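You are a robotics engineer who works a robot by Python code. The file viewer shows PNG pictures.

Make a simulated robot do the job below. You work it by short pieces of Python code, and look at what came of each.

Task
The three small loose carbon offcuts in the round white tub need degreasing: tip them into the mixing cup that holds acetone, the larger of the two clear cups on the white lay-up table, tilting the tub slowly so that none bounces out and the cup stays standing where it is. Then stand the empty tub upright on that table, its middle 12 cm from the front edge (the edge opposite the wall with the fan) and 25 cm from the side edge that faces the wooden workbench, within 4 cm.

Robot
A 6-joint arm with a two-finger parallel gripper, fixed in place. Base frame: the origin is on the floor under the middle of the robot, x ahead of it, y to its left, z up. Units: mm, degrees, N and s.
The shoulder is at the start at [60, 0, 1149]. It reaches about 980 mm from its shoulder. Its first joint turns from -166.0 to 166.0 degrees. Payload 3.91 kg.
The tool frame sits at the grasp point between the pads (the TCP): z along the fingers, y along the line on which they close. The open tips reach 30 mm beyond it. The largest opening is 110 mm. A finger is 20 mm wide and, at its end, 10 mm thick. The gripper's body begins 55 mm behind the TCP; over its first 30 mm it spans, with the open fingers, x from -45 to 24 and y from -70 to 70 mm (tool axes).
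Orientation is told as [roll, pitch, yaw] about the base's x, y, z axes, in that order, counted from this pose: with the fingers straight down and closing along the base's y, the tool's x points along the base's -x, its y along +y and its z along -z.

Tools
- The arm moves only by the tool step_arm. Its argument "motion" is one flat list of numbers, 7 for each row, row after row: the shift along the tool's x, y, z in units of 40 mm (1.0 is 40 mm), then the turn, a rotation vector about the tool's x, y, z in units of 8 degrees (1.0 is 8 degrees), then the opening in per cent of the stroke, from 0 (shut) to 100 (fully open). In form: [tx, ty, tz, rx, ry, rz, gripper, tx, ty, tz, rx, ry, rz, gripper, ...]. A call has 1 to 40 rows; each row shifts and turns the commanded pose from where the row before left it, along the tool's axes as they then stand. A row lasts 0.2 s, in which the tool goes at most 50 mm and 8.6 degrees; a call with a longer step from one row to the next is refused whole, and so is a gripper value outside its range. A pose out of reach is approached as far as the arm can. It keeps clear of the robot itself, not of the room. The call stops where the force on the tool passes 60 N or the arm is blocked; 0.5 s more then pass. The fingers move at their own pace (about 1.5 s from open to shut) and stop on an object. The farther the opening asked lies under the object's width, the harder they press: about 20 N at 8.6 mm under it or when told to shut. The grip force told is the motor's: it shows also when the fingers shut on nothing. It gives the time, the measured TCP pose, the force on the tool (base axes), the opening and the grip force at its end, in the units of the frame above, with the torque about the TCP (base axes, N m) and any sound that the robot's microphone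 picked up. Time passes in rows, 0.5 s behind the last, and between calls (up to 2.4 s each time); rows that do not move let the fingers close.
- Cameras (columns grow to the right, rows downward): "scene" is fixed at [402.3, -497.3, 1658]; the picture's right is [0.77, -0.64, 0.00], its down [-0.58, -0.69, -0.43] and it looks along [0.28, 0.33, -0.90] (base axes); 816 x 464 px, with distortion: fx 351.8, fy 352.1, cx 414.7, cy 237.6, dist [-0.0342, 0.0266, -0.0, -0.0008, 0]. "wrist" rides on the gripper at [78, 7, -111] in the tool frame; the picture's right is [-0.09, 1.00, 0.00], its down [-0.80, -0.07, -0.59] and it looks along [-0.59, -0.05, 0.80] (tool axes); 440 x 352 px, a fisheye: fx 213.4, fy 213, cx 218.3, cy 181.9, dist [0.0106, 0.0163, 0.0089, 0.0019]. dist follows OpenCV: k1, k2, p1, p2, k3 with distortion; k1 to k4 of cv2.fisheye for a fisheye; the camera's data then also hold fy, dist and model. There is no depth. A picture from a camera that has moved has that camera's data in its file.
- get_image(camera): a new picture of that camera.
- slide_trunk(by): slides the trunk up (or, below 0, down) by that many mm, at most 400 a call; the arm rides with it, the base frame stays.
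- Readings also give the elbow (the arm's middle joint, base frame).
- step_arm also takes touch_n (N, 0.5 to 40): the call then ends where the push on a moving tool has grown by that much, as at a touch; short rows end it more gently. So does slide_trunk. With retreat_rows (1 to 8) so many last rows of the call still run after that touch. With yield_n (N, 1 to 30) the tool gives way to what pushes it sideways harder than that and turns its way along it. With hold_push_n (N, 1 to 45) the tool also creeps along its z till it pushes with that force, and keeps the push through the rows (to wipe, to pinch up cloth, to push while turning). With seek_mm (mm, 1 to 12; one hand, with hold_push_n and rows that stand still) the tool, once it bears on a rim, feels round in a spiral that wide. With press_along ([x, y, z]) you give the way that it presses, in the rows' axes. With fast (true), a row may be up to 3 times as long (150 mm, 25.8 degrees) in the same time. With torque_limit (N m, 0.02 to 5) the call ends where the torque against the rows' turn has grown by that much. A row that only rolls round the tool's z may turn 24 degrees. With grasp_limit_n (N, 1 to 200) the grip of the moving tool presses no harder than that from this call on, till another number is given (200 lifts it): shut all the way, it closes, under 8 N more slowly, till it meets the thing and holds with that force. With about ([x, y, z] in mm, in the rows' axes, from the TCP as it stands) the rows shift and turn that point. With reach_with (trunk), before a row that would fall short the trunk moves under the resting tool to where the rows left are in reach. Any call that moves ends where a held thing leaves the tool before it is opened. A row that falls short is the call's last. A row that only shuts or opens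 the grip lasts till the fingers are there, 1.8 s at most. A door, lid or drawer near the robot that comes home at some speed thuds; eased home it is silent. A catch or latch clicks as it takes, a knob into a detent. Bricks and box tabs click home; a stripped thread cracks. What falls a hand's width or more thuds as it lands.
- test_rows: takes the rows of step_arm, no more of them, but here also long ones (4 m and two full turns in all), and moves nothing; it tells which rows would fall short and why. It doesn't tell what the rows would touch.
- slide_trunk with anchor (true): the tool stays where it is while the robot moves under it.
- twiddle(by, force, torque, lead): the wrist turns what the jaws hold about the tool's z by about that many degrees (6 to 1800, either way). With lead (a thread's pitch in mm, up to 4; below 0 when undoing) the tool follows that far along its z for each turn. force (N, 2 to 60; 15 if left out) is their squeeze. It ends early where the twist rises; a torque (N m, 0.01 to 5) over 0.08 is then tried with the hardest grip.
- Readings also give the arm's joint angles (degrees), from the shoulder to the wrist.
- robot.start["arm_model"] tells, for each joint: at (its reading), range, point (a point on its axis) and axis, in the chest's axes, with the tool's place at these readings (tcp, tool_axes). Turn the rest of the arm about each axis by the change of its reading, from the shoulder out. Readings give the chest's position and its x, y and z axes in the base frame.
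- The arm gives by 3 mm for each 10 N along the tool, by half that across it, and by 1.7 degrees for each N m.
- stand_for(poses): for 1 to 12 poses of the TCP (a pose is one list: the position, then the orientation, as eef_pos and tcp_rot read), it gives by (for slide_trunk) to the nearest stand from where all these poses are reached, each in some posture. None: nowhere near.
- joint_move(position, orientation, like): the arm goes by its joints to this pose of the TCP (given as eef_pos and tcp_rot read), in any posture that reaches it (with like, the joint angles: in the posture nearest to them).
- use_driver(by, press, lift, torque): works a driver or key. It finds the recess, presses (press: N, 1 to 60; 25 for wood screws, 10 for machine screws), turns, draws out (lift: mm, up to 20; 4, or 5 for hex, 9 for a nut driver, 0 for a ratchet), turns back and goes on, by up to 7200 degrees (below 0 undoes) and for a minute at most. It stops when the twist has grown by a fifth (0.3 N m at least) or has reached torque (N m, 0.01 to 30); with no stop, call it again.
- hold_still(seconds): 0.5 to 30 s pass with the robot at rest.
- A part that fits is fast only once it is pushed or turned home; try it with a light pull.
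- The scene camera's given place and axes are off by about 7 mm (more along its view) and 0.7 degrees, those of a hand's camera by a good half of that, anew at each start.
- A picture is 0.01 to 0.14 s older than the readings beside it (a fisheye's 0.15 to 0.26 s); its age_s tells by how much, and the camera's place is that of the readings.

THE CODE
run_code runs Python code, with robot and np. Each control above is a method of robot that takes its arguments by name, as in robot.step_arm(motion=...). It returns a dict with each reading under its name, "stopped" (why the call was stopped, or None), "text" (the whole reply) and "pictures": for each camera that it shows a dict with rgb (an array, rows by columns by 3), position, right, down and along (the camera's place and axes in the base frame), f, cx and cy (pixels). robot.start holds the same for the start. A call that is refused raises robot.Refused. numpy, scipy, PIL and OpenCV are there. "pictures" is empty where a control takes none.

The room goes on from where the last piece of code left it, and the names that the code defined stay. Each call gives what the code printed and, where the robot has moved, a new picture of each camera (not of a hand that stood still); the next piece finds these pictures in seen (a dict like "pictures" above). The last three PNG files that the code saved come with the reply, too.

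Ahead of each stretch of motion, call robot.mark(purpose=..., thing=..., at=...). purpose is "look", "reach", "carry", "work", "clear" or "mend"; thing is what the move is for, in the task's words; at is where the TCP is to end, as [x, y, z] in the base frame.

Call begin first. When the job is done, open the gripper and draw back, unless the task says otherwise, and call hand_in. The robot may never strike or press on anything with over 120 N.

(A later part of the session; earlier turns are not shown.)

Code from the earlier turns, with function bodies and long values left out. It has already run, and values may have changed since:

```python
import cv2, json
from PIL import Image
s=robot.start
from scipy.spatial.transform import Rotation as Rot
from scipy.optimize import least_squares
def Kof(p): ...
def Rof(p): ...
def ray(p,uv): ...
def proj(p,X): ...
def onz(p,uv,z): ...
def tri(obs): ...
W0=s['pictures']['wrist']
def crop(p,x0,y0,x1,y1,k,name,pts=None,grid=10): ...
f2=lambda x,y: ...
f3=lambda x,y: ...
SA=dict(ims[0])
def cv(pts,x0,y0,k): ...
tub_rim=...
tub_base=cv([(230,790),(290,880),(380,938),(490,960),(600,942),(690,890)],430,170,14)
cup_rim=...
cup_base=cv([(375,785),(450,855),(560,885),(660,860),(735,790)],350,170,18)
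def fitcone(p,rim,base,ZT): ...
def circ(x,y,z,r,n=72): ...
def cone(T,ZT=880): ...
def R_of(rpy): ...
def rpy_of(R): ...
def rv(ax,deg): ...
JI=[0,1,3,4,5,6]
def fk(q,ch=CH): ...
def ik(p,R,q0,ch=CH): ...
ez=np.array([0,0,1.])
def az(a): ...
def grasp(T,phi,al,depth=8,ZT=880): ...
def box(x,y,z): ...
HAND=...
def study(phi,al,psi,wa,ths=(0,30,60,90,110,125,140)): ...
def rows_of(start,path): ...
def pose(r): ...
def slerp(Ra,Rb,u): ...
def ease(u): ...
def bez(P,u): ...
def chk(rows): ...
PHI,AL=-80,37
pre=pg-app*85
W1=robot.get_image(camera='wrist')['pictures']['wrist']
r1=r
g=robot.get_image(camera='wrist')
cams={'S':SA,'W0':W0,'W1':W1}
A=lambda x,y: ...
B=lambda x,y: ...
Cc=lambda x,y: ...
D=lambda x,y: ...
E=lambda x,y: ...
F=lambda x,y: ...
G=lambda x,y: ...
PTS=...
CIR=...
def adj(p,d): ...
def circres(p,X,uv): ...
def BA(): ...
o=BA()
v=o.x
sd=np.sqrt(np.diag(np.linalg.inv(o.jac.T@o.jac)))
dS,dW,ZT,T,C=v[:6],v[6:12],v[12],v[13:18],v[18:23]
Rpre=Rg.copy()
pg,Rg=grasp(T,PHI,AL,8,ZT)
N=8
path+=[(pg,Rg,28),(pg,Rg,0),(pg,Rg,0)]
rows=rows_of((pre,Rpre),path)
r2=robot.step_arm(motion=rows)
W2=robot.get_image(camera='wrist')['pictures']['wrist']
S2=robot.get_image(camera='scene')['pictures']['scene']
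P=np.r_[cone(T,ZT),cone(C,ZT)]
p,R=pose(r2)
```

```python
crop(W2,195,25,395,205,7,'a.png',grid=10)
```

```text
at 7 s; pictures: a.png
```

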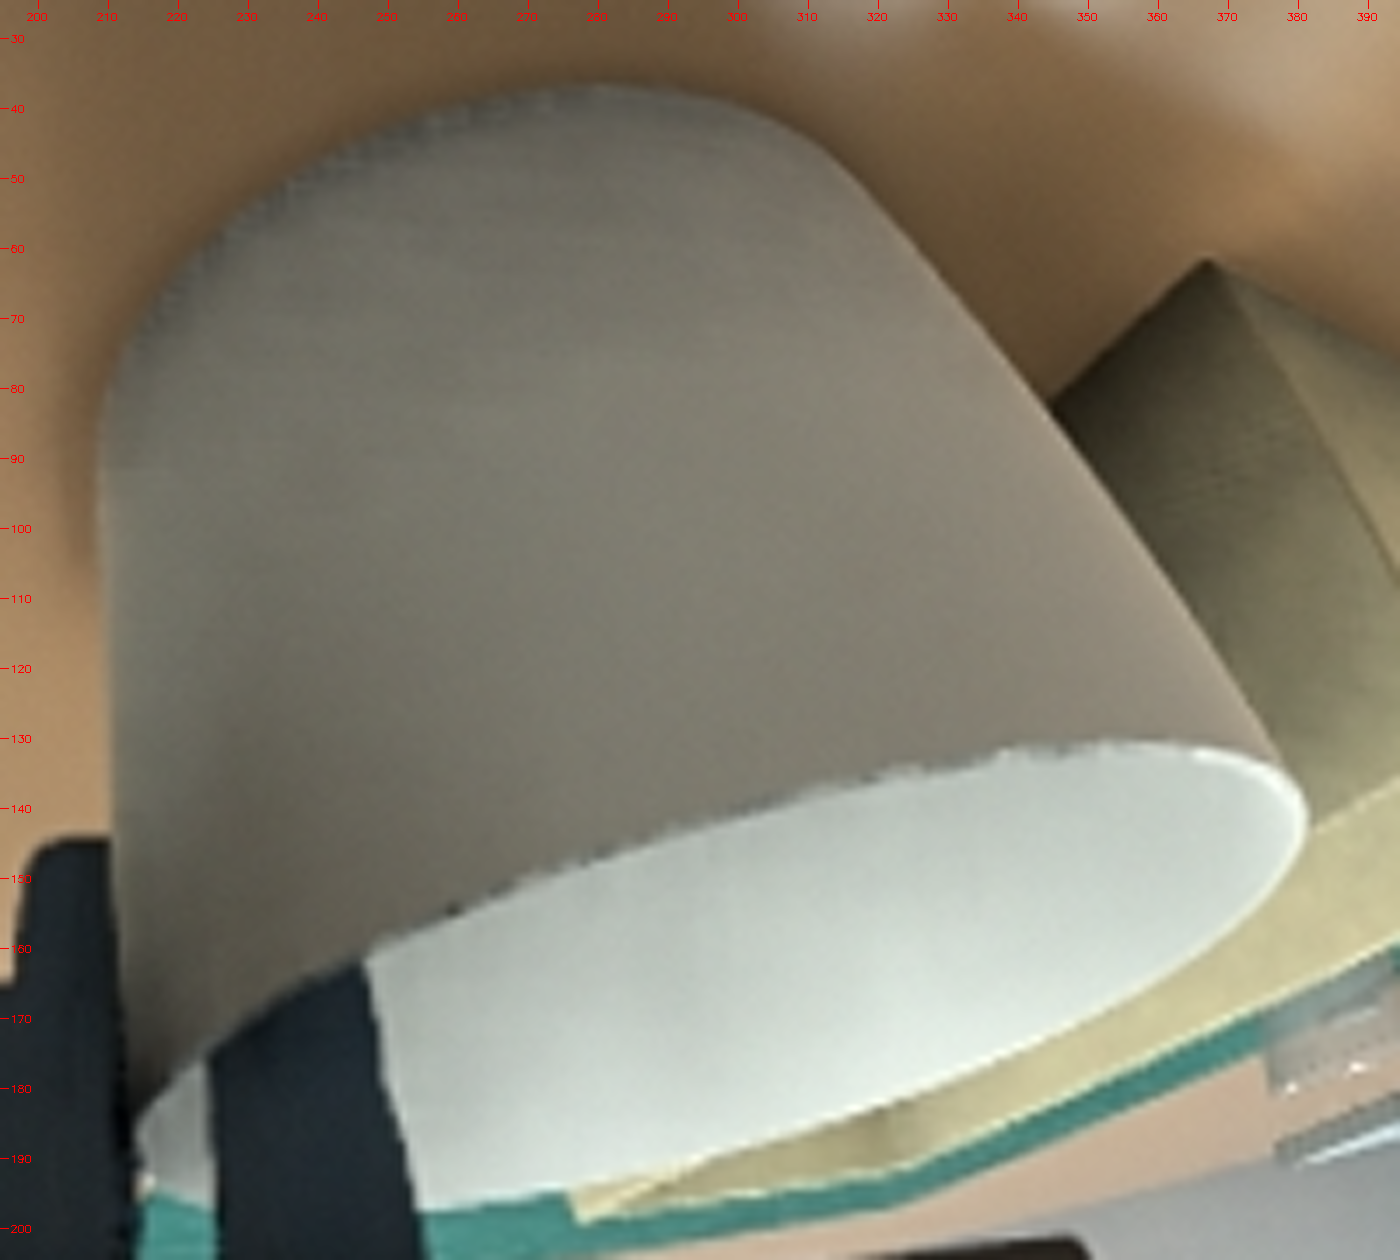

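```python
rim2=cv([(135,1135),(205,1057),(360,958),(520,885),(700,822),(900,774),(1100,741),(1220,748),(1285,778),(1308,825),(1280,885),(1200,948),(1060,1025),(880,1103),(700,1158),(560,1192),(430,1212)],195,25,7)
base2=cv([(103,400),(140,320),(220,230),(330,153),(460,102),(600,84),(720,97),(810,135)],195,25,7)
def tubpts(c,Rt,n=180): # c rim centre
    return circ(0,0,0,T[3],n)@Rt.T+c,circ(0,0,-T[2],T[4],n)@Rt.T+c
def fittub(W,rim,base,c0,Rt0):
    def un(x): return c0+x[:3],Rt0@Rot.from_rotvec(np.radians([x[3],x[4],0])).as_matrix()
    def res(x):
        a,b=tubpts(*un(x));return np.r_[circres(W,a,rim),circres(W,b,base)]
    o=least_squares(res,np.zeros(5));print('fit',o.x,np.abs(o.fun).max());return un(o.x)
W2a=adj(W2,dW)
ct,Rt=fittub(W2a,rim2,base2,np.array([T[0],T[1],ZT+T[2]]),np.eye(3))
X=v[23:].reshape(-1,3)
print(proj(W2a,X[[1,4,6,7,8]])*3+1)
# tool pose from the camera's data
CAMP=np.array([77.5,7.3,-111.3]);CAMR=R_of(s['tcp_rot']).T@Rof(W0)
def toolpose(W):
    R=Rof(W)@CAMR.T;return W['position']-R@CAMP,R
pt,Rtool=toolpose(W2);print(pt,rpy_of(Rtool))
jj=np.array(r2['joint angles'])[JI];a,b,_=fk(jj);print(a,rpy_of(b))
cl=Rg.T@(ct-pg);Rl=Rg.T@Rt   # tub in the commanded tool frame
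PSI,WA=119,75
dl=az(PHI+PSI)
def tubR(th,wa=WA): return rv(az(wa+90),th)@rv(ez,wa-PHI-PSI)
def tool_from_tub(c,Rt):
    R=Rt@Rl.T;return c-R@cl,R
def tool_from_lip(L,th,wa=WA):
    Rt=tubR(th,wa);return tool_from_tub(L-Rt@dl*T[3],Rt)
def tubsurf(p,R):
    a,b=tubpts(p+R@cl,R@Rl,72);return np.concatenate([a*(1-u)+b*u for u in np.linspace(0,1,17)])
bx0=X[6][:2];e1=(X[7]-X[6])[:2];e2=(X[8]-X[7])[:2]
def clear(p,R):
    out=[]
    for Q in (tubsurf(p,R),HAND@R.T+p):
        dc=np.hypot(np.maximum(0,np.linalg.norm(Q[:,:2]-C[:2],axis=1)-C[3]),np.maximum(0,Q[:,2]-ZT-C[2])).min()
        dd=[np.maximum(0,np.abs((Q[:,:2]-bx0)@e/np.linalg.norm(e)-np.linalg.norm(e)/2)-np.linalg.norm(e)/2) for e in(e1,e2)]
        db=np.sqrt(dd[0]**2+dd[1]**2+np.maximum(0,Q[:,2]-950)**2).min()
        dbo=np.hypot(np.maximum(0,np.linalg.norm(Q[:,:2]-[530,153],axis=1)-35),np.maximum(0,Q[:,2]-1010)).min()
        out+=[dc,db,dbo,Q[:,2].min()-ZT]
    return np.round(out)
cup=np.array([C[0],C[1],ZT+C[2]])
TH1=60;L1=cup-az(WA)*30+ez*32
p1,R1=tool_from_lip(L1,TH1)
N=26;path=[]
c1=p1+R1@cl
for u in np.arange(1,N+1)/N:
    c=bez([ct,ct+[0,-10,140],c1+[25,-70,35],c1],ease(u));Rr=slerp(Rt,tubR(TH1),ease((u-.15)/.85))
    path.append((*tool_from_tub(c,Rr),0))
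rows=rows_of((pg,Rg),path);chk(rows);q=jj
for pp,RR,g in path:
    q,e=ik(pp,RR,q);print(pp.round(),q.round(),round(e,1),clear(pp,RR))
```

```text
fit [ 3.64 -0.67  0.41 -0.44  0.12] 1.1030552599936345
[[ 420.76   44.99]
 [1105.64  183.14]
 [1217.42  387.18]
 [1309.39  412.76]
 [ 970.43  576.57]]
[ 777.3  -316.92  953.21] [  8.53 -36.88   5.  ]
[ 776.38 -317.76  952.67] [  8.82 -36.91   4.71]
rows 26 max mm 14.4 max deg 4.7
[ 777. -316.  954.] [ 31.  63.  62.  48.  39. -72.] 0.0 [118.  20. 386.   2. 120.  99. 385.  76.]
[ 777. -316.  959.] [ 31.  62.  62.  47.  40. -72.] 0.0 [118.  21. 386.   7. 122. 101. 385.  82.]
[ 776. -317.  967.] [ 31.  62.  63.  47.  40. -71.] 0.0 [119.  22. 386.  15. 126. 106. 386.  90.]
[ 775. -317.  977.] [ 31.  61.  63.  46.  40. -71.] 0.0 [120.  24. 386.  25. 132. 112. 386. 100.]
[ 774. -318.  989.] [ 31.  59.  63.  45.  41. -70.] 0.0 [120.  27. 385.  36. 138. 120. 387. 112.]
[ 771. -317. 1002.] [ 31.  58.  64.  43.  42. -68.] 0.0 [119.  30. 383.  47. 146. 129. 387. 127.]
[ 767. -317. 1015.] [ 31.  56.  64.  40.  42. -67.] 0.0 [118.  33. 380.  58. 154. 139. 387. 144.]
[ 761. -316. 1029.] [ 30.  55.  65.  37.  43. -65.] 0.0 [115.  37. 376.  68. 161. 149. 386. 162.]
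[ 755. -313. 1041.] [ 30.  53.  66.  33.  44. -64.] 0.0 [111.  42. 371.  76. 168. 159. 385. 180.]
[ 747. -310. 1053.] [ 30.  51.  67.  29.  44. -63.] 0.0 [107.  48. 365.  83. 175. 169. 382. 197.]
[ 737. -306. 1063.] [ 29.  49.  69.  24.  45. -62.] 0.0 [102.  53. 357.  89. 179. 178. 378. 212.]
[ 727. -300. 1071.] [ 28.  47.  71.  20.  45. -61.] 0.0 [ 96.  58. 349.  93. 180. 185. 373. 224.]
[ 717. -294. 1077.] [ 27.  45.  73.  15.  45. -60.] 0.0 [ 91.  64. 339.  95. 180. 189. 365. 229.]
[ 706. -286. 1082.] [ 26.  43.  75.  10.  44. -58.] 0.0 [ 85.  70. 329.  97. 179. 190. 355. 233.]
[ 696. -277. 1084.] [ 25.  41.  78.   5.  44. -57.] 0.0 [ 79.  76. 318.  96. 177. 190. 340. 236.]
[ 686. -268. 1086.] [ 23.  39.  80.  -0.  44. -55.] 0.0 [ 73.  81. 308.  96. 172. 189. 324. 237.]
[ 677. -258. 1086.] [ 21.  38.  83.  -6.  43. -52.] 0.0 [ 66.  85. 298.  94. 165. 189. 308. 236.]
[ 670. -248. 1085.] [ 20.  37.  85. -11.  43. -50.] 0.0 [ 60.  88. 289.  92. 158. 188. 292. 235.]
[ 664. -238. 1083.] [ 18.  36.  87. -16.  44. -48.] 0.0 [ 53.  91. 280.  90. 150. 186. 276. 231.]
[ 659. -228. 1081.] [ 16.  36.  89. -20.  44. -45.] 0.0 [ 47.  93. 272.  88. 144. 184. 262. 224.]
[ 655. -219. 1078.] [ 15.  35.  90. -24.  44. -43.] 0.0 [ 41.  94. 266.  86. 138. 181. 249. 218.]
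[ 652. -211. 1076.] [ 13.  35.  91. -28.  45. -41.] 0.0 [ 36.  95. 260.  85. 132. 178. 238. 213.]
[ 651. -204. 1073.] [ 12.  35.  91. -31.  46. -40.] 0.0 [ 32.  96. 256.  83. 127. 176. 229. 208.]
[ 650. -199. 1072.] [ 11.  36.  92. -32.  46. -39.] 0.0 [ 29.  96. 253.  82. 124. 173. 222. 204.]
[ 649. -195. 1071.] [ 11.  36.  92. -34.  47. -38.] 0.0 [ 27.  97. 251.  82. 122. 172. 218. 202.]
[ 649. -194. 1070.] [ 10.  36.  92. -34.  47. -38.] 0.0 [ 26.  97. 250.  82. 121. 171. 216. 201.]
at 7 s; pictures: none, as the robot has not moved
```

```python
t=robot.test_rows(motion=rows)['text'];print(t);assert 'every row' in t
robot.mark(purpose='carry',thing='round white tub',at=[float(x) for x in p1])
r3=robot.step_arm(motion=rows);print(r3['text'])
def snap(c,n=3):
    a=[robot.get_image(camera=c)['pictures'][c] for i in range(n)];o=dict(a[-1]);o['rgb']=np.mean([i['rgb'] for i in a],0).astype(np.uint8);return o
W3=snap('wrist');S3=snap('scene')
pt,Rtool=toolpose(W3);print(pt,rpy_of(Rtool),p1,rpy_of(R1))
P=np.r_[cone(C,ZT),np.concatenate(tubpts(p1+R1@cl,R1@Rl,72))]
crop(W3,0,0,440,352,3,'a.png',proj(adj(W3,dW),P),grid=20)
crop(S3,310,110,470,260,7,'b.png',proj(adj(S3,dS),P),grid=10)
```

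```text
every row is in reach
time: 9.5
eef_pos: [751.5, -314.5, 1045.1]
tcp_rot: [1.0, -30.7, 13.9]
ft_force: [0.3, 0.0, 0.4]
ft_torque: [0.03, 0.01, -0.03]
gripper_width: 0.0
grasp_force: 15.0
joint angles: [30.1, 52.2, 0.0, 66.1, 31.8, 44.0, -64.1]
elbow: [351.9, -169.8, 1366.5]
joints allow a turn about the tool's z of: [230.0, -100.0]
trunk travel left (down, up): [-574.0, 36.0]
chest position: [0.7, -0.3, 1147.6]
chest axes: [[1.0, -0.0001, -0.0004], [0.0001, 1.0, 0.0002], [0.0004, -0.0002, 1.0]]
stopped in row 10: the held thing left the tool; the commanded pose is now the measured one
[ 750.96 -313.69 1044.66] [  0.81 -30.55  14.06] [ 649.32 -194.24 1070.19] [-21.35  15.7   46.79]
at 9 s; pictures: scene, wrist, a.png, b.png
```

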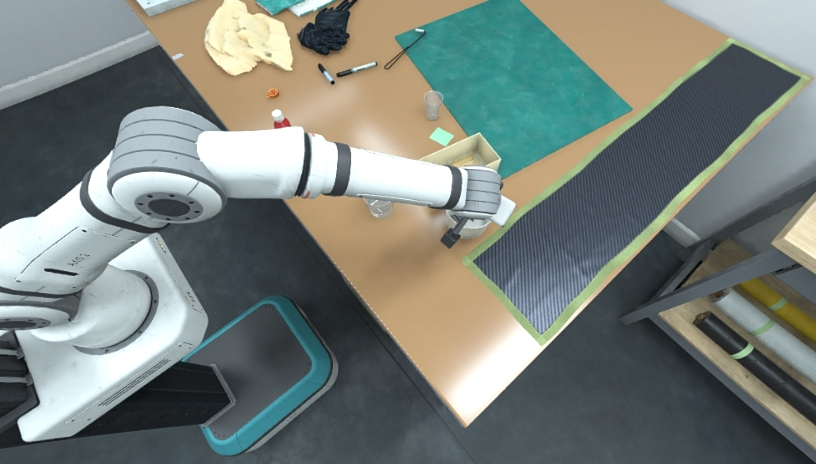

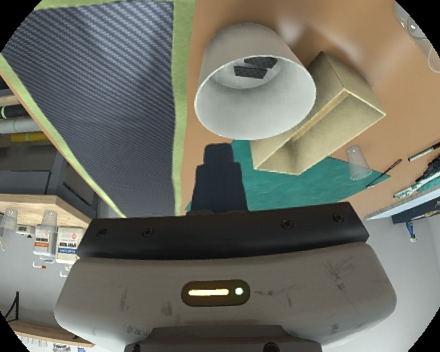

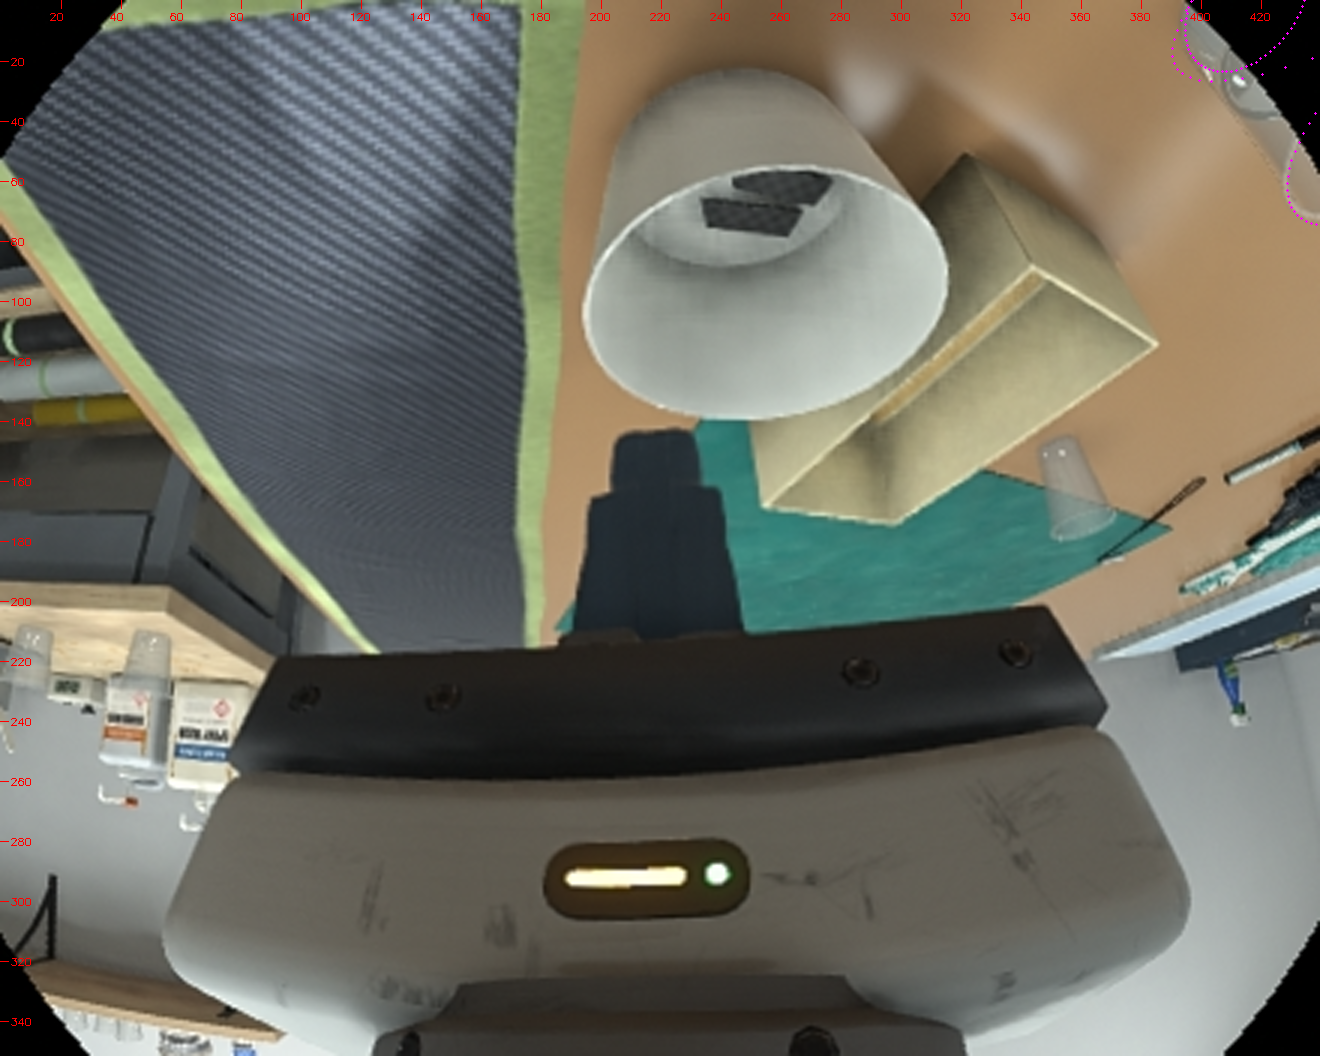

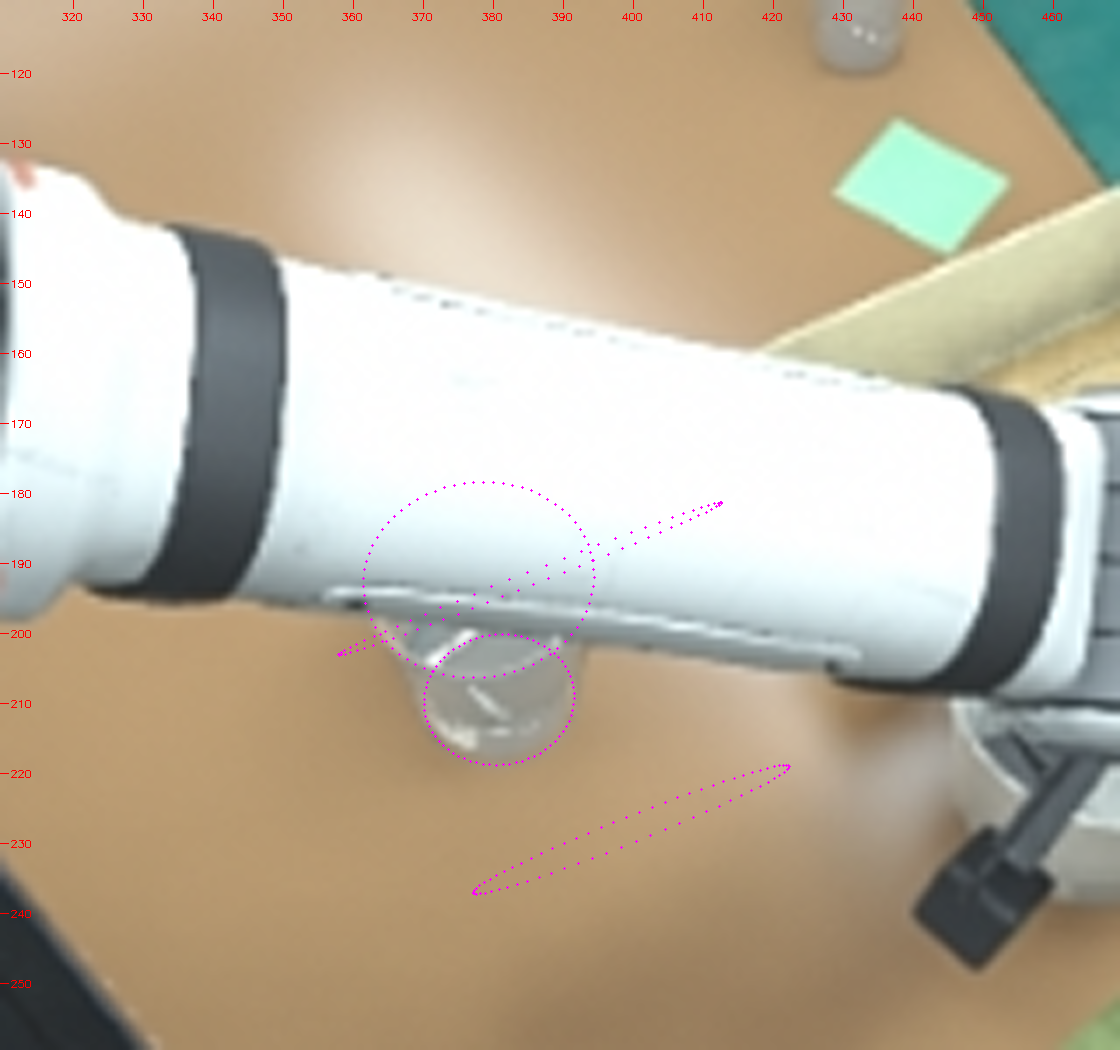

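```python
W3a=adj(W3,dW)
oc=onz(adj(SA,dS),cv([(478,595),(537,542),(698,660),(678,725),(378,635),(445,592),(590,720),(555,790)],430,170,14),ZT+4)
P=np.r_[cone(T,ZT),oc,X[[4,6,7,8]]]
crop(W3,180,10,340,150,8,'a.png',proj(W3a,P),grid=10)
crop(S3,420,180,520,260,10,'b.png',proj(adj(S3,dS),P),grid=10)
crop(S2,420,170,520,270,10,'c.png',proj(adj(S3,dS),P),grid=10)
print({k:v for k,v in r3.items() if k not in('pictures','text')})
```

```text
{'stopped': 'stopped in row 10: the held thing left the tool; the commanded pose is now the measured one', 'time': 9.5, 'eef_pos': [751.5, -314.5, 1045.1], 'tcp_rot': [1.0, -30.7, 13.9], 'ft_force': [0.3, 0.0, 0.4], 'ft_torque': [0.03, 0.01, -0.03], 'gripper_width': 0.0, 'grasp_force': 15.0, 'joint angles': [30.1, 52.2, 0.0, 66.1, 31.8, 44.0, -64.1], 'elbow': [351.9, -169.8, 1366.5], "joints allow a turn about the tool's z of": [230.0, -100.0], 'trunk travel left (down, up)': [-574.0, 36.0], 'chest position': [0.7, -0.3, 1147.6], 'chest axes': [[1.0, -0.0001, -0.0004], [0.0001, 1.0, 0.0002], [0.0004, -0.0002, 1.0]], 'stopped in row 10': 'the held thing left the tool; the commanded pose is now the measured one'}
at 9 s; pictures: a.png, b.png, c.png
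```

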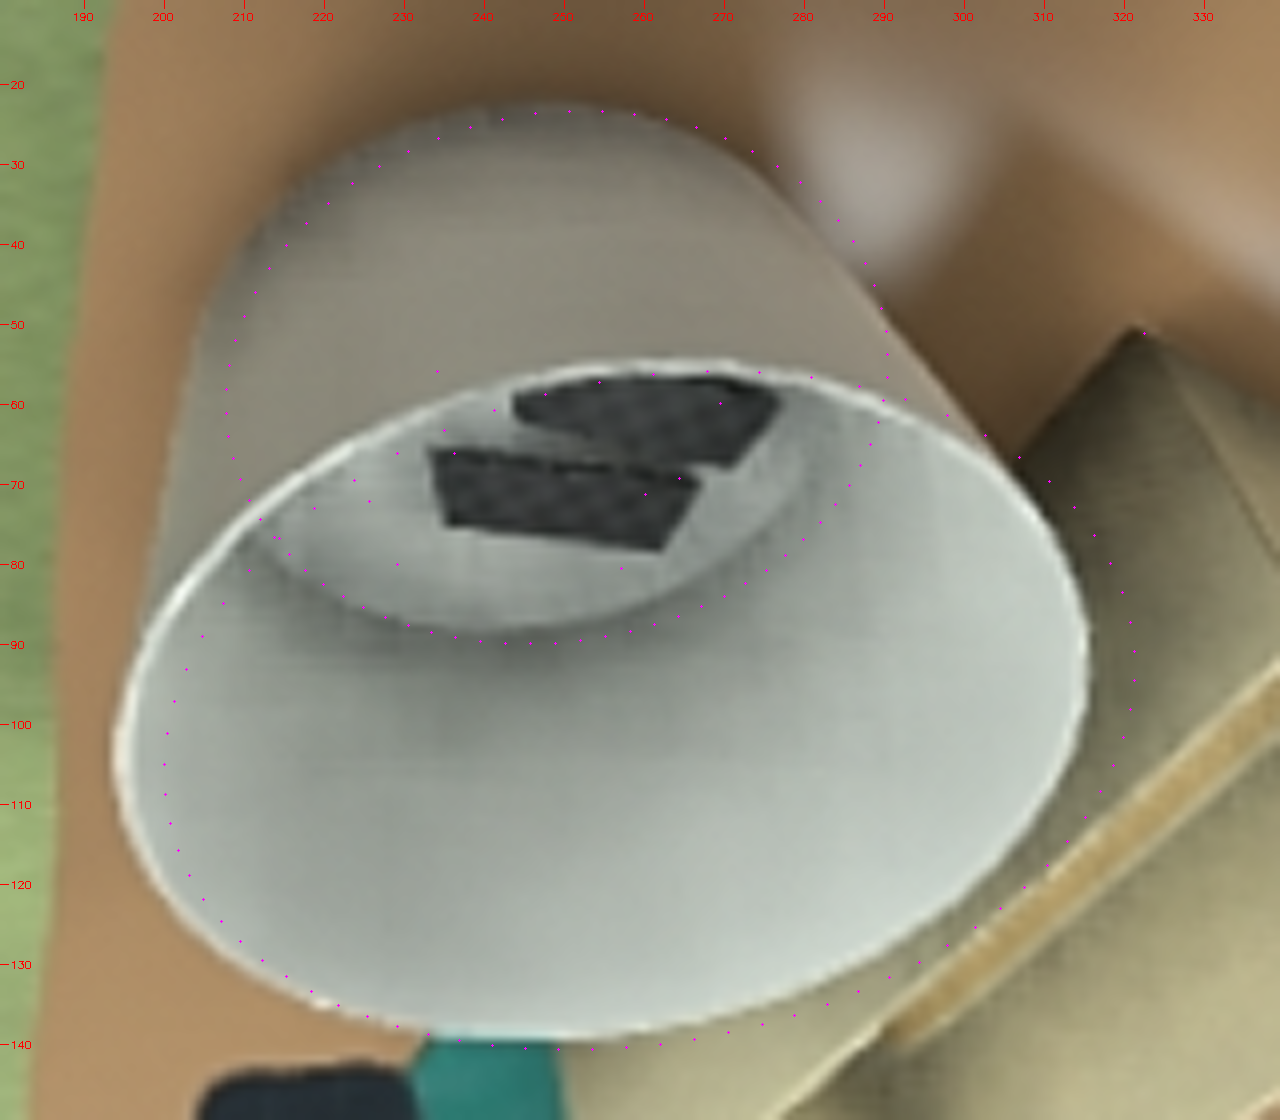

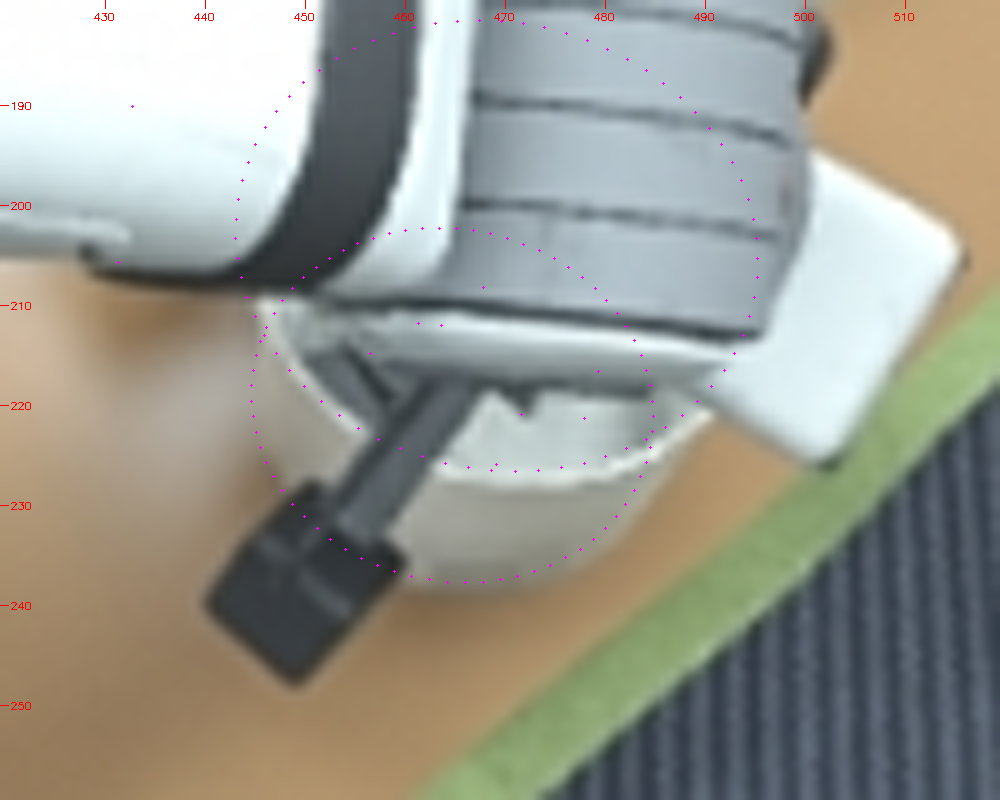

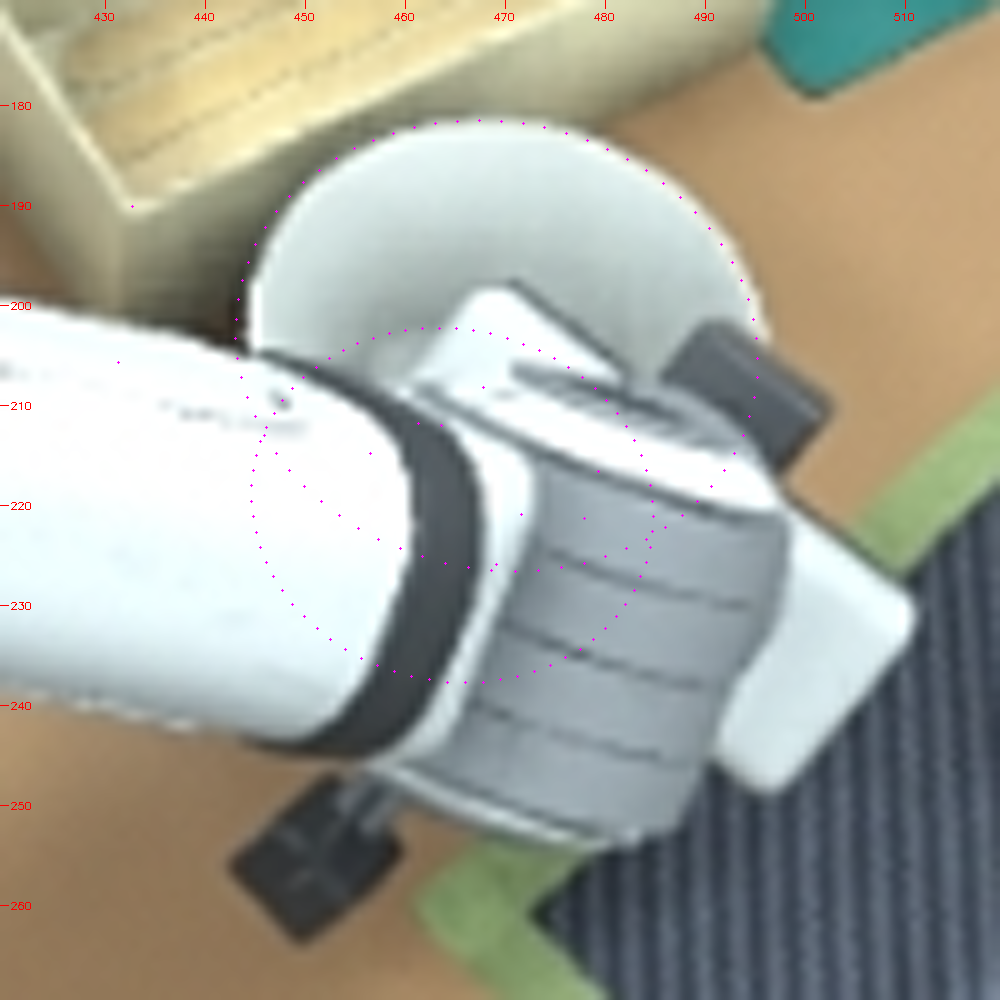

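```python
rim3=cv([(112,750),(140,635),(240,510),(380,424),(520,374),(680,358),(840,380),(980,445),(1065,550),(1092,670),(1055,795),(960,900),(820,982),(660,1030),(520,1040),(380,1022),(240,960),(150,865)],180,10,8)
base3=cv([(205,305),(250,228),(330,157),(440,114),(550,100),(660,118),(740,160)],180,10,8)
c3,Rt3=fittub(W3a,rim3,base3,np.array([T[0],T[1],ZT+T[2]]),np.eye(3));print(c3)
T2=T.copy();T2[:2]=c3[:2]
PHI,AL,DEP,PSI,WA=-80,28,13,124,77
pg,Rg=grasp(T2,PHI,AL,DEP,ZT);print(pg,rpy_of(Rg))
ct=np.array([T2[0],T2[1],ZT+T[2]]);cl=Rg.T@(ct-pg);Rl=Rg.T;dl=az(PHI+PSI)
q,e=ik(pg,Rg,jj);print(q,e,clear(pg,Rg))
def seg(P_,a,b):
    t=np.clip((P_-a)@(b-a)/((b-a)@(b-a)),0,1);return np.linalg.norm(P_-a-t*(b-a))
for th in(20,40,60,80,100,110,120,130,135):
    pp,RR=tool_from_lip(cup-az(WA)*15+ez*(9+max(0,60*np.cos(np.radians(th+7)))),th,WA);q,e=ik(pp,RR,q);J=fk(q)[2]
    print(th,pp.round(),q.round(),round(e,1),clear(pp,RR),J[4].round(),'forearm-cap',round(seg(np.array([530,153,1005]),J[3],J[4])))
p3,R3=toolpose(W3);N=12
path=[(bez([p3,p3+[2,-8,-15],pg-Rg[:,2]*20+ez*25,pg],ease(u)),slerp(R3,Rg,ease(u*1.5)),38) for u in np.arange(1,N+1)/N]
path+=[(pg,Rg,38),(pg,Rg,0),(pg,Rg,0),(pg,Rg,0)]
rows=rows_of((p3,R3),path);chk(rows)
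for pp,RR,g in path[:N]:
    tips=np.array([[a,b,30] for b in(-19,19) for a in(-10,10)])@RR.T+pp
    print(pp.round(),(np.linalg.norm(tips[:,:2]-T2[:2],axis=1)).round(),(tips[:,2]-ct[2]).round())
```

```text
fit [ 0.34 -5.72 -1.34  0.11  0.21] 0.6928315388845617
[ 771.24 -265.76  959.03]
[ 778.58 -320.86  947.46] [  8.03 -27.77   6.24]
[ 29.81  66.33  52.74  31.61  47.17 -57.05] 3.8343101580089427e-13 [119.  25. 388.   0. 129. 102. 393.  91.]
20 [ 648. -216. 1044.] [ 23.  38.  89.  12.  45. -74.] 0.0 [  8.  83. 243.  72. 136. 170. 272. 207.] [ 608. -233. 1245.] forearm-cap 459
40 [ 650. -204. 1062.] [ 15.  36.  90. -18.  44. -48.] 0.0 [ 21.  91. 241.  76. 130. 172. 237. 211.] [ 626. -152. 1259.] forearm-cap 409
60 [ 655. -182. 1069.] [  7.  38.  90. -44.  53. -26.] 0.0 [ 21.  92. 238.  82. 106. 159. 194. 187.] [ 646.  -68. 1238.] forearm-cap 342
80 [ 662. -154. 1064.] [ -1.  44.  88. -61.  67. -12.] 0.0 [ 11.  87. 231.  89.  70. 132. 138. 151.] [ 664.   10. 1186.] forearm-cap 266
100 [ 669. -123. 1065.] [ -7.  52.  84. -72.  84.  -7.] 0.0 [  9.  85. 214.  90.  48. 113. 108. 117.] [ 678.   73. 1125.] forearm-cap 206
110 [ 673. -107. 1063.] [ -9.  56.  81. -77.  93.  -6.] 0.0 [  9.  84. 202.  90.  40. 103.  95.  99.] [ 684.   96. 1088.] forearm-cap 180
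120 [ 676.  -92. 1058.] [-10.  61.  78. -82. 101.  -7.] 0.0 [  9.  82. 189.  90.  32.  94.  80.  78.] [ 687.  113. 1048.] forearm-cap 156
130 [ 680.  -77. 1051.] [-11.  67.  75. -87. 108.  -8.] 0.0 [  9.  80. 176.  90.  27.  85.  68.  51.] [ 690.  122. 1006.] forearm-cap 133
135 [ 681.  -71. 1046.] [-11.  69.  73. -90. 112.  -9.] 0.0 [  9.  79. 169.  90.  26.  80.  67.  29.] [690. 124. 984.] forearm-cap 123
rows 16 max mm 14.1 max deg 1.5
[ 751. -314. 1044.] [61. 65. 24. 33.] [62. 52. 63. 53.]
[ 752. -315. 1041.] [62. 66. 25. 34.] [59. 49. 60. 50.]
[ 753. -317. 1036.] [64. 67. 27. 34.] [54. 44. 55. 45.]
[ 755. -319. 1028.] [66. 69. 28. 35.] [46. 36. 48. 38.]
[ 758. -320. 1018.] [68. 70. 30. 34.] [35. 25. 38. 29.]
[ 762. -322. 1006.] [70. 70. 32. 34.] [23. 13. 27. 17.]
[ 766. -322.  993.] [72. 71. 34. 34.] [ 9. -0. 13.  4.]
[ 770. -322.  980.] [73. 71. 36. 33.] [ -5. -14.  -0.  -9.]
[ 774. -322.  967.] [74. 71. 38. 33.] [-17. -27. -13. -22.]
[ 776. -322.  957.] [74. 71. 39. 33.] [-27. -37. -23. -32.]
[ 778. -321.  950.] [75. 71. 40. 33.] [-34. -44. -30. -39.]
[ 779. -321.  947.] [75. 71. 40. 33.] [-37. -46. -32. -41.]
at 9 s; pictures: none, as the robot has not moved
```

```python
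robot.mark(purpose='mend',thing='round white tub',at=[float(x) for x in pg])
r4=robot.step_arm(motion=rows);print(r4['text'])
W4=snap('wrist',1)
if not r4['stopped'] and r4['gripper_width']>1:
    pl=pg+ez*20;N=5
    rows=rows_of((pg,Rg),[(pg+ez*20*ease(u),Rg,0) for u in np.arange(1,N+1)/N])
    robot.mark(purpose='carry',thing='round white tub',at=[float(x) for x in pl])
    r5=robot.step_arm(motion=rows);print(r5['text'])
    W5=snap('wrist',1)
    r6=robot.hold_still(seconds=2);print(r6['text'])
    W6=snap('wrist',1)
    Image.fromarray(np.hstack([W['rgb'][20:230,170:400] for W in(W4,W5,W6)])).resize((2070,630),Image.BICUBIC).save('a.png')
```

```text
time: 13.4
eef_pos: [779.3, -321.1, 949.5]
tcp_rot: [8.0, -27.7, 6.2]
ft_force: [-0.9, -0.2, 0.5]
mean force: [0.16, 0.04, -0.09]
ft_torque: [0.01, 0.0, -0.02]
gripper_width: 6.1
grasp_force: 20.0
joint angles: [29.8, 66.5, 0.0, 52.4, 31.4, 47.4, -56.8]
elbow: [392.0, -190.9, 1270.5]
joints allow a turn about the tool's z of: [230.0, -110.0]
trunk travel left (down, up): [-574.0, 36.0]
chest position: [0.5, -0.1, 1147.6]
chest axes: [[1.0, -0.0001, -0.0002], [0.0001, 1.0, 0.0], [0.0002, 0.0, 1.0]]
time: 14.8
eef_pos: [779.9, -321.8, 969.6]
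tcp_rot: [8.0, -27.7, 6.2]
ft_force: [-0.6, -0.5, 0.0]
ft_torque: [-0.03, -0.03, -0.04]
gripper_width: 6.1
grasp_force: 20.0
joint angles: [29.8, 64.9, 0.0, 52.5, 30.7, 48.6, -55.7]
elbow: [385.9, -185.9, 1286.1]
joints allow a turn about the tool's z of: [220.0, -110.0]
trunk travel left (down, up): [-574.0, 36.0]
chest position: [0.6, -0.1, 1147.6]
chest axes: [[1.0, -0.0001, -0.0003], [0.0001, 1.0, 0.0001], [0.0003, -0.0001, 1.0]]
time: 16.8
eef_pos: [779.9, -321.8, 969.5]
tcp_rot: [8.0, -27.7, 6.2]
ft_force: [-0.3, 0.0, 0.0]
mean force: [0.03, -0.21, -0.44]
ft_torque: [-0.01, -0.03, -0.01]
gripper_width: 6.1
grasp_force: 20.0
joint angles: [29.8, 64.9, 0.0, 52.5, 30.7, 48.6, -55.7]
elbow: [385.9, -185.9, 1286.1]
trunk travel left (down, up): [-574.0, 36.0]
chest position: [0.5, -0.1, 1147.6]
chest axes: [[1.0, 0.0, -0.0003], [0.0, 1.0, 0.0], [0.0003, 0.0, 1.0]]
at 17 s; pictures: scene, wrist
```

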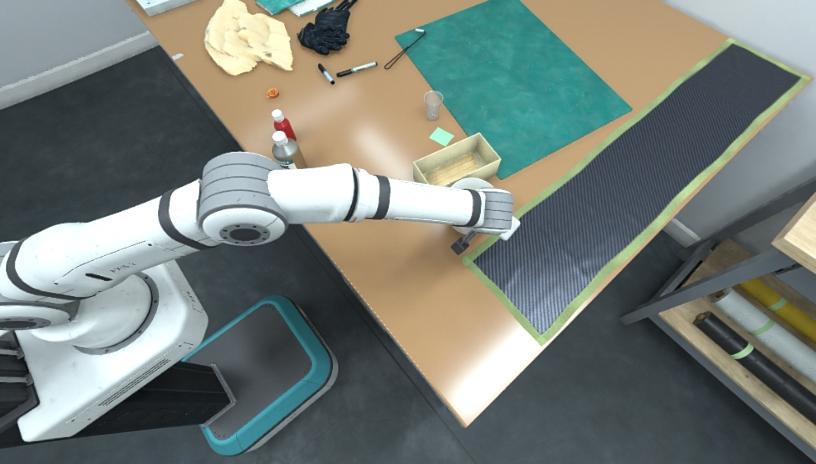

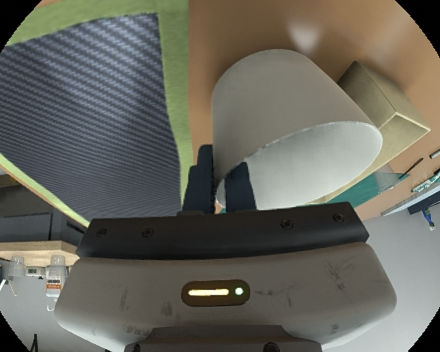

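```python
W7=snap('wrist',3)
gr=lambda W:cv2.cvtColor(W['rgb'],cv2.COLOR_RGB2GRAY)
m=dict(W7);m['rgb']=np.dstack([gr(W4),gr(W5),gr(W7)])
crop(m,195,35,395,215,6,'d.png',grid=10)
crop(W7,195,35,395,215,7,'e.png',grid=10)
for W in(W4,W5,W6,W7):
    a,b=toolpose(W);print(a,rpy_of(b))
```

```text
[ 779.25 -320.54  948.47] [  7.84 -27.72   6.32]
[ 780.19 -321.51  967.82] [  7.84 -27.65   6.29]
[ 780.21 -321.5   967.77] [  7.83 -27.68   6.3 ]
[ 780.21 -321.5   967.77] [  7.83 -27.68   6.3 ]
at 17 s; pictures: d.png, e.png
```

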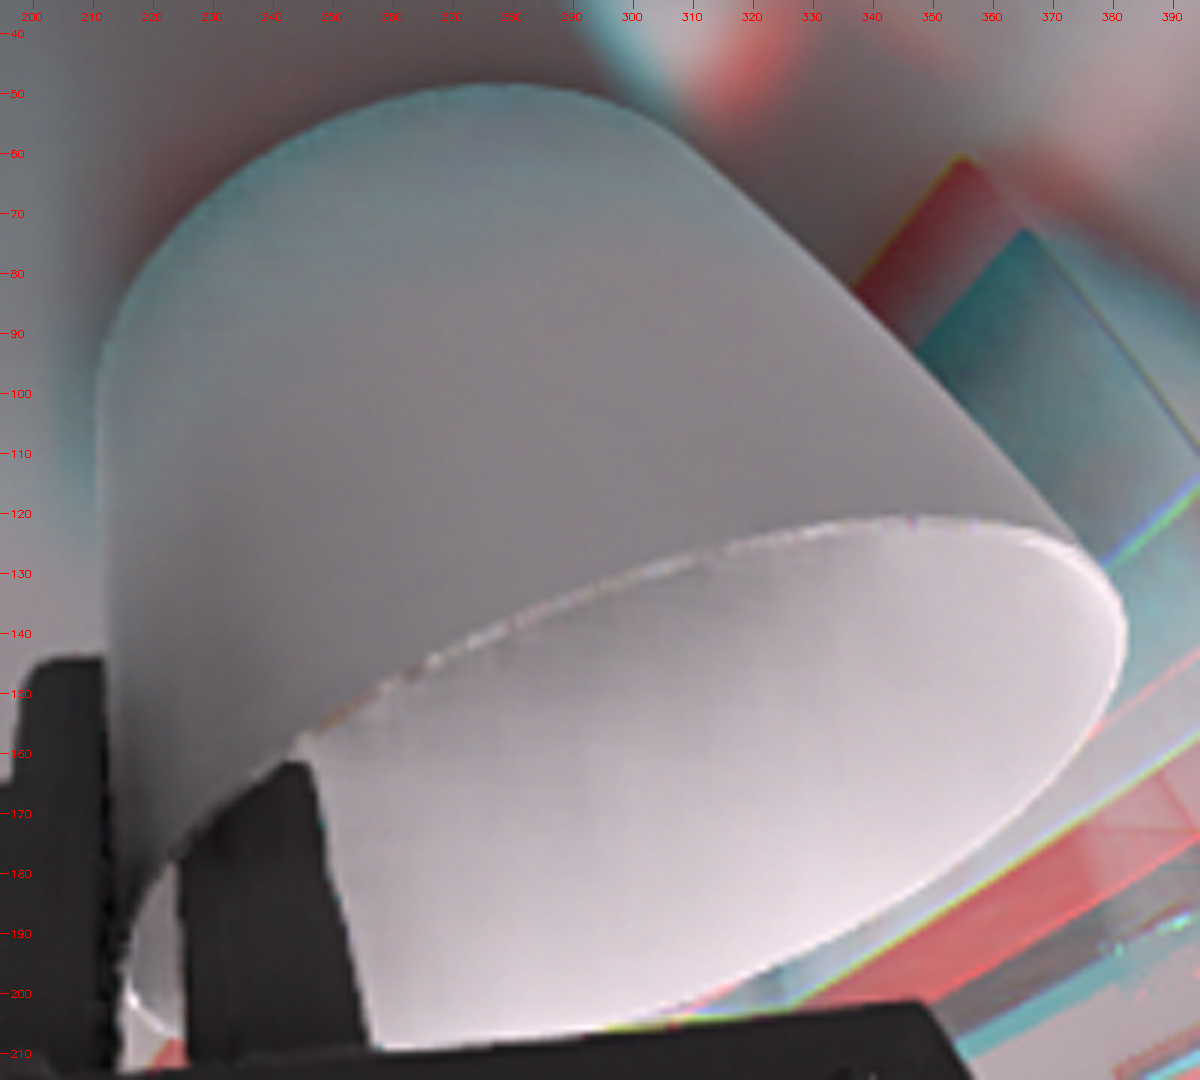

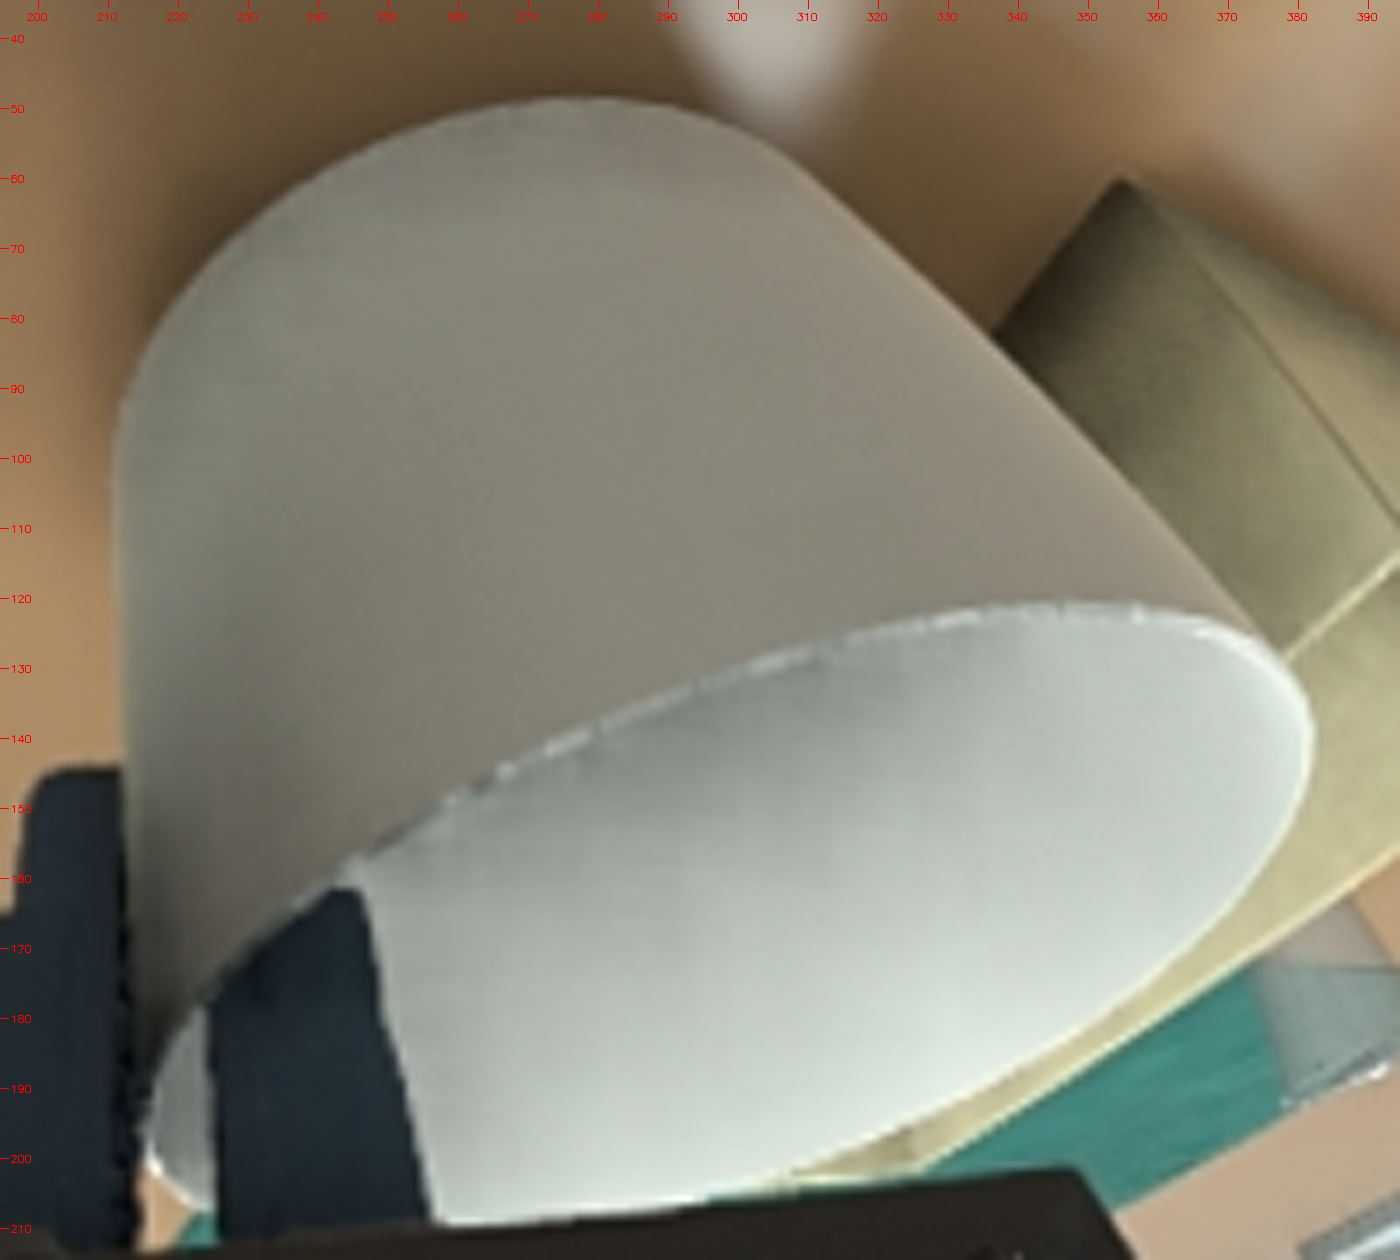

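```python
rim7=cv([(143,1130),(160,1060),(220,975),(350,858),(500,764),(680,682),(860,630),(1060,600),(1200,618),(1285,668),(1316,750),(1285,850),(1210,945),(1080,1043),(920,1123),(740,1188),(190,1203)],195,35,7)
base7=cv([(116,420),(145,340),(220,250),(330,172),(460,113),(580,95),(690,112),(770,148)],195,35,7)
pc,Rc=toolpose(W7)
ct,Rt=fittub(adj(W7,dW),rim7,base7,ct+ez*20,np.eye(3));print(ct)
cl=Rc.T@(ct-pc);Rl=Rc.T@Rt
TH1=60;L1=cup-az(WA)*28+ez*32
p1,R1=tool_from_lip(L1,TH1,WA);c1=p1+R1@cl
N=24;path=[]
for u in np.arange(1,N+1)/N:
    c=bez([ct,ct+[-15,-5,90],c1+[25,-65,25],c1],ease(u));Rr=slerp(Rt,tubR(TH1,WA),ease((u-.1)/.9))
    path.append((*tool_from_tub(c,Rr),0))
rows=rows_of((pc,Rc),path);chk(rows)
cm=np.array([clear(pp,RR) for pp,RR,g in path]).min(0);print(cm);assert cm.min()>=18
t=robot.test_rows(motion=rows)['text'];print(t);assert 'every row' in t
robot.mark(purpose='carry',thing='round white tub',at=[float(x) for x in p1])
r8=robot.step_arm(motion=rows);print(r8['text'])
W8=snap('wrist');S8=snap('scene')
pt,Rtool=toolpose(W8);print(pt,rpy_of(Rtool),p1,rpy_of(R1))
P=np.r_[cone(C,ZT),np.concatenate(tubpts(pt+Rtool@cl,Rtool@Rl,72)),X[[1,4,5,6,7,8]]]
crop(W8,0,0,440,352,3,'a.png',proj(adj(W8,dW),P),grid=20)
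crop(S8,310,110,470,260,7,'b.png',proj(adj(S8,dS),P),grid=10)
```

```text
fit [ 5.25  0.77 -0.38 -0.29 -0.52] 1.159192153484926
[ 776.49 -264.99  979.98]
rows 24 max mm 15.0 max deg 4.7
[ 26.  26. 250.  20. 109. 113. 204. 113.]
every row is in reach
time: 21.9
eef_pos: [649.6, -195.9, 1071.9]
tcp_rot: [-26.7, 22.1, 40.7]
ft_force: [-0.1, 1.0, 0.2]
ft_torque: [0.01, -0.04, 0.02]
gripper_width: 6.0
grasp_force: 19.6
joint angles: [8.0, 37.5, 0.0, 91.0, -43.7, 52.7, -26.4]
elbow: [327.3, -36.5, 1445.1]
joints allow a turn about the tool's z of: [200.0, -140.0]
trunk travel left (down, up): [-574.0, 36.0]
chest position: [0.4, 0.1, 1147.6]
chest axes: [[1.0, 0.0, -0.0002], [0.0, 1.0, -0.0002], [0.0002, 0.0002, 1.0]]
[ 648.66 -196.71 1071.85] [-26.67  22.22  41.01] [ 650.53 -196.2  1071.57] [-26.85  22.3   40.83]
at 22 s; pictures: scene, wrist, a.png, b.png
```

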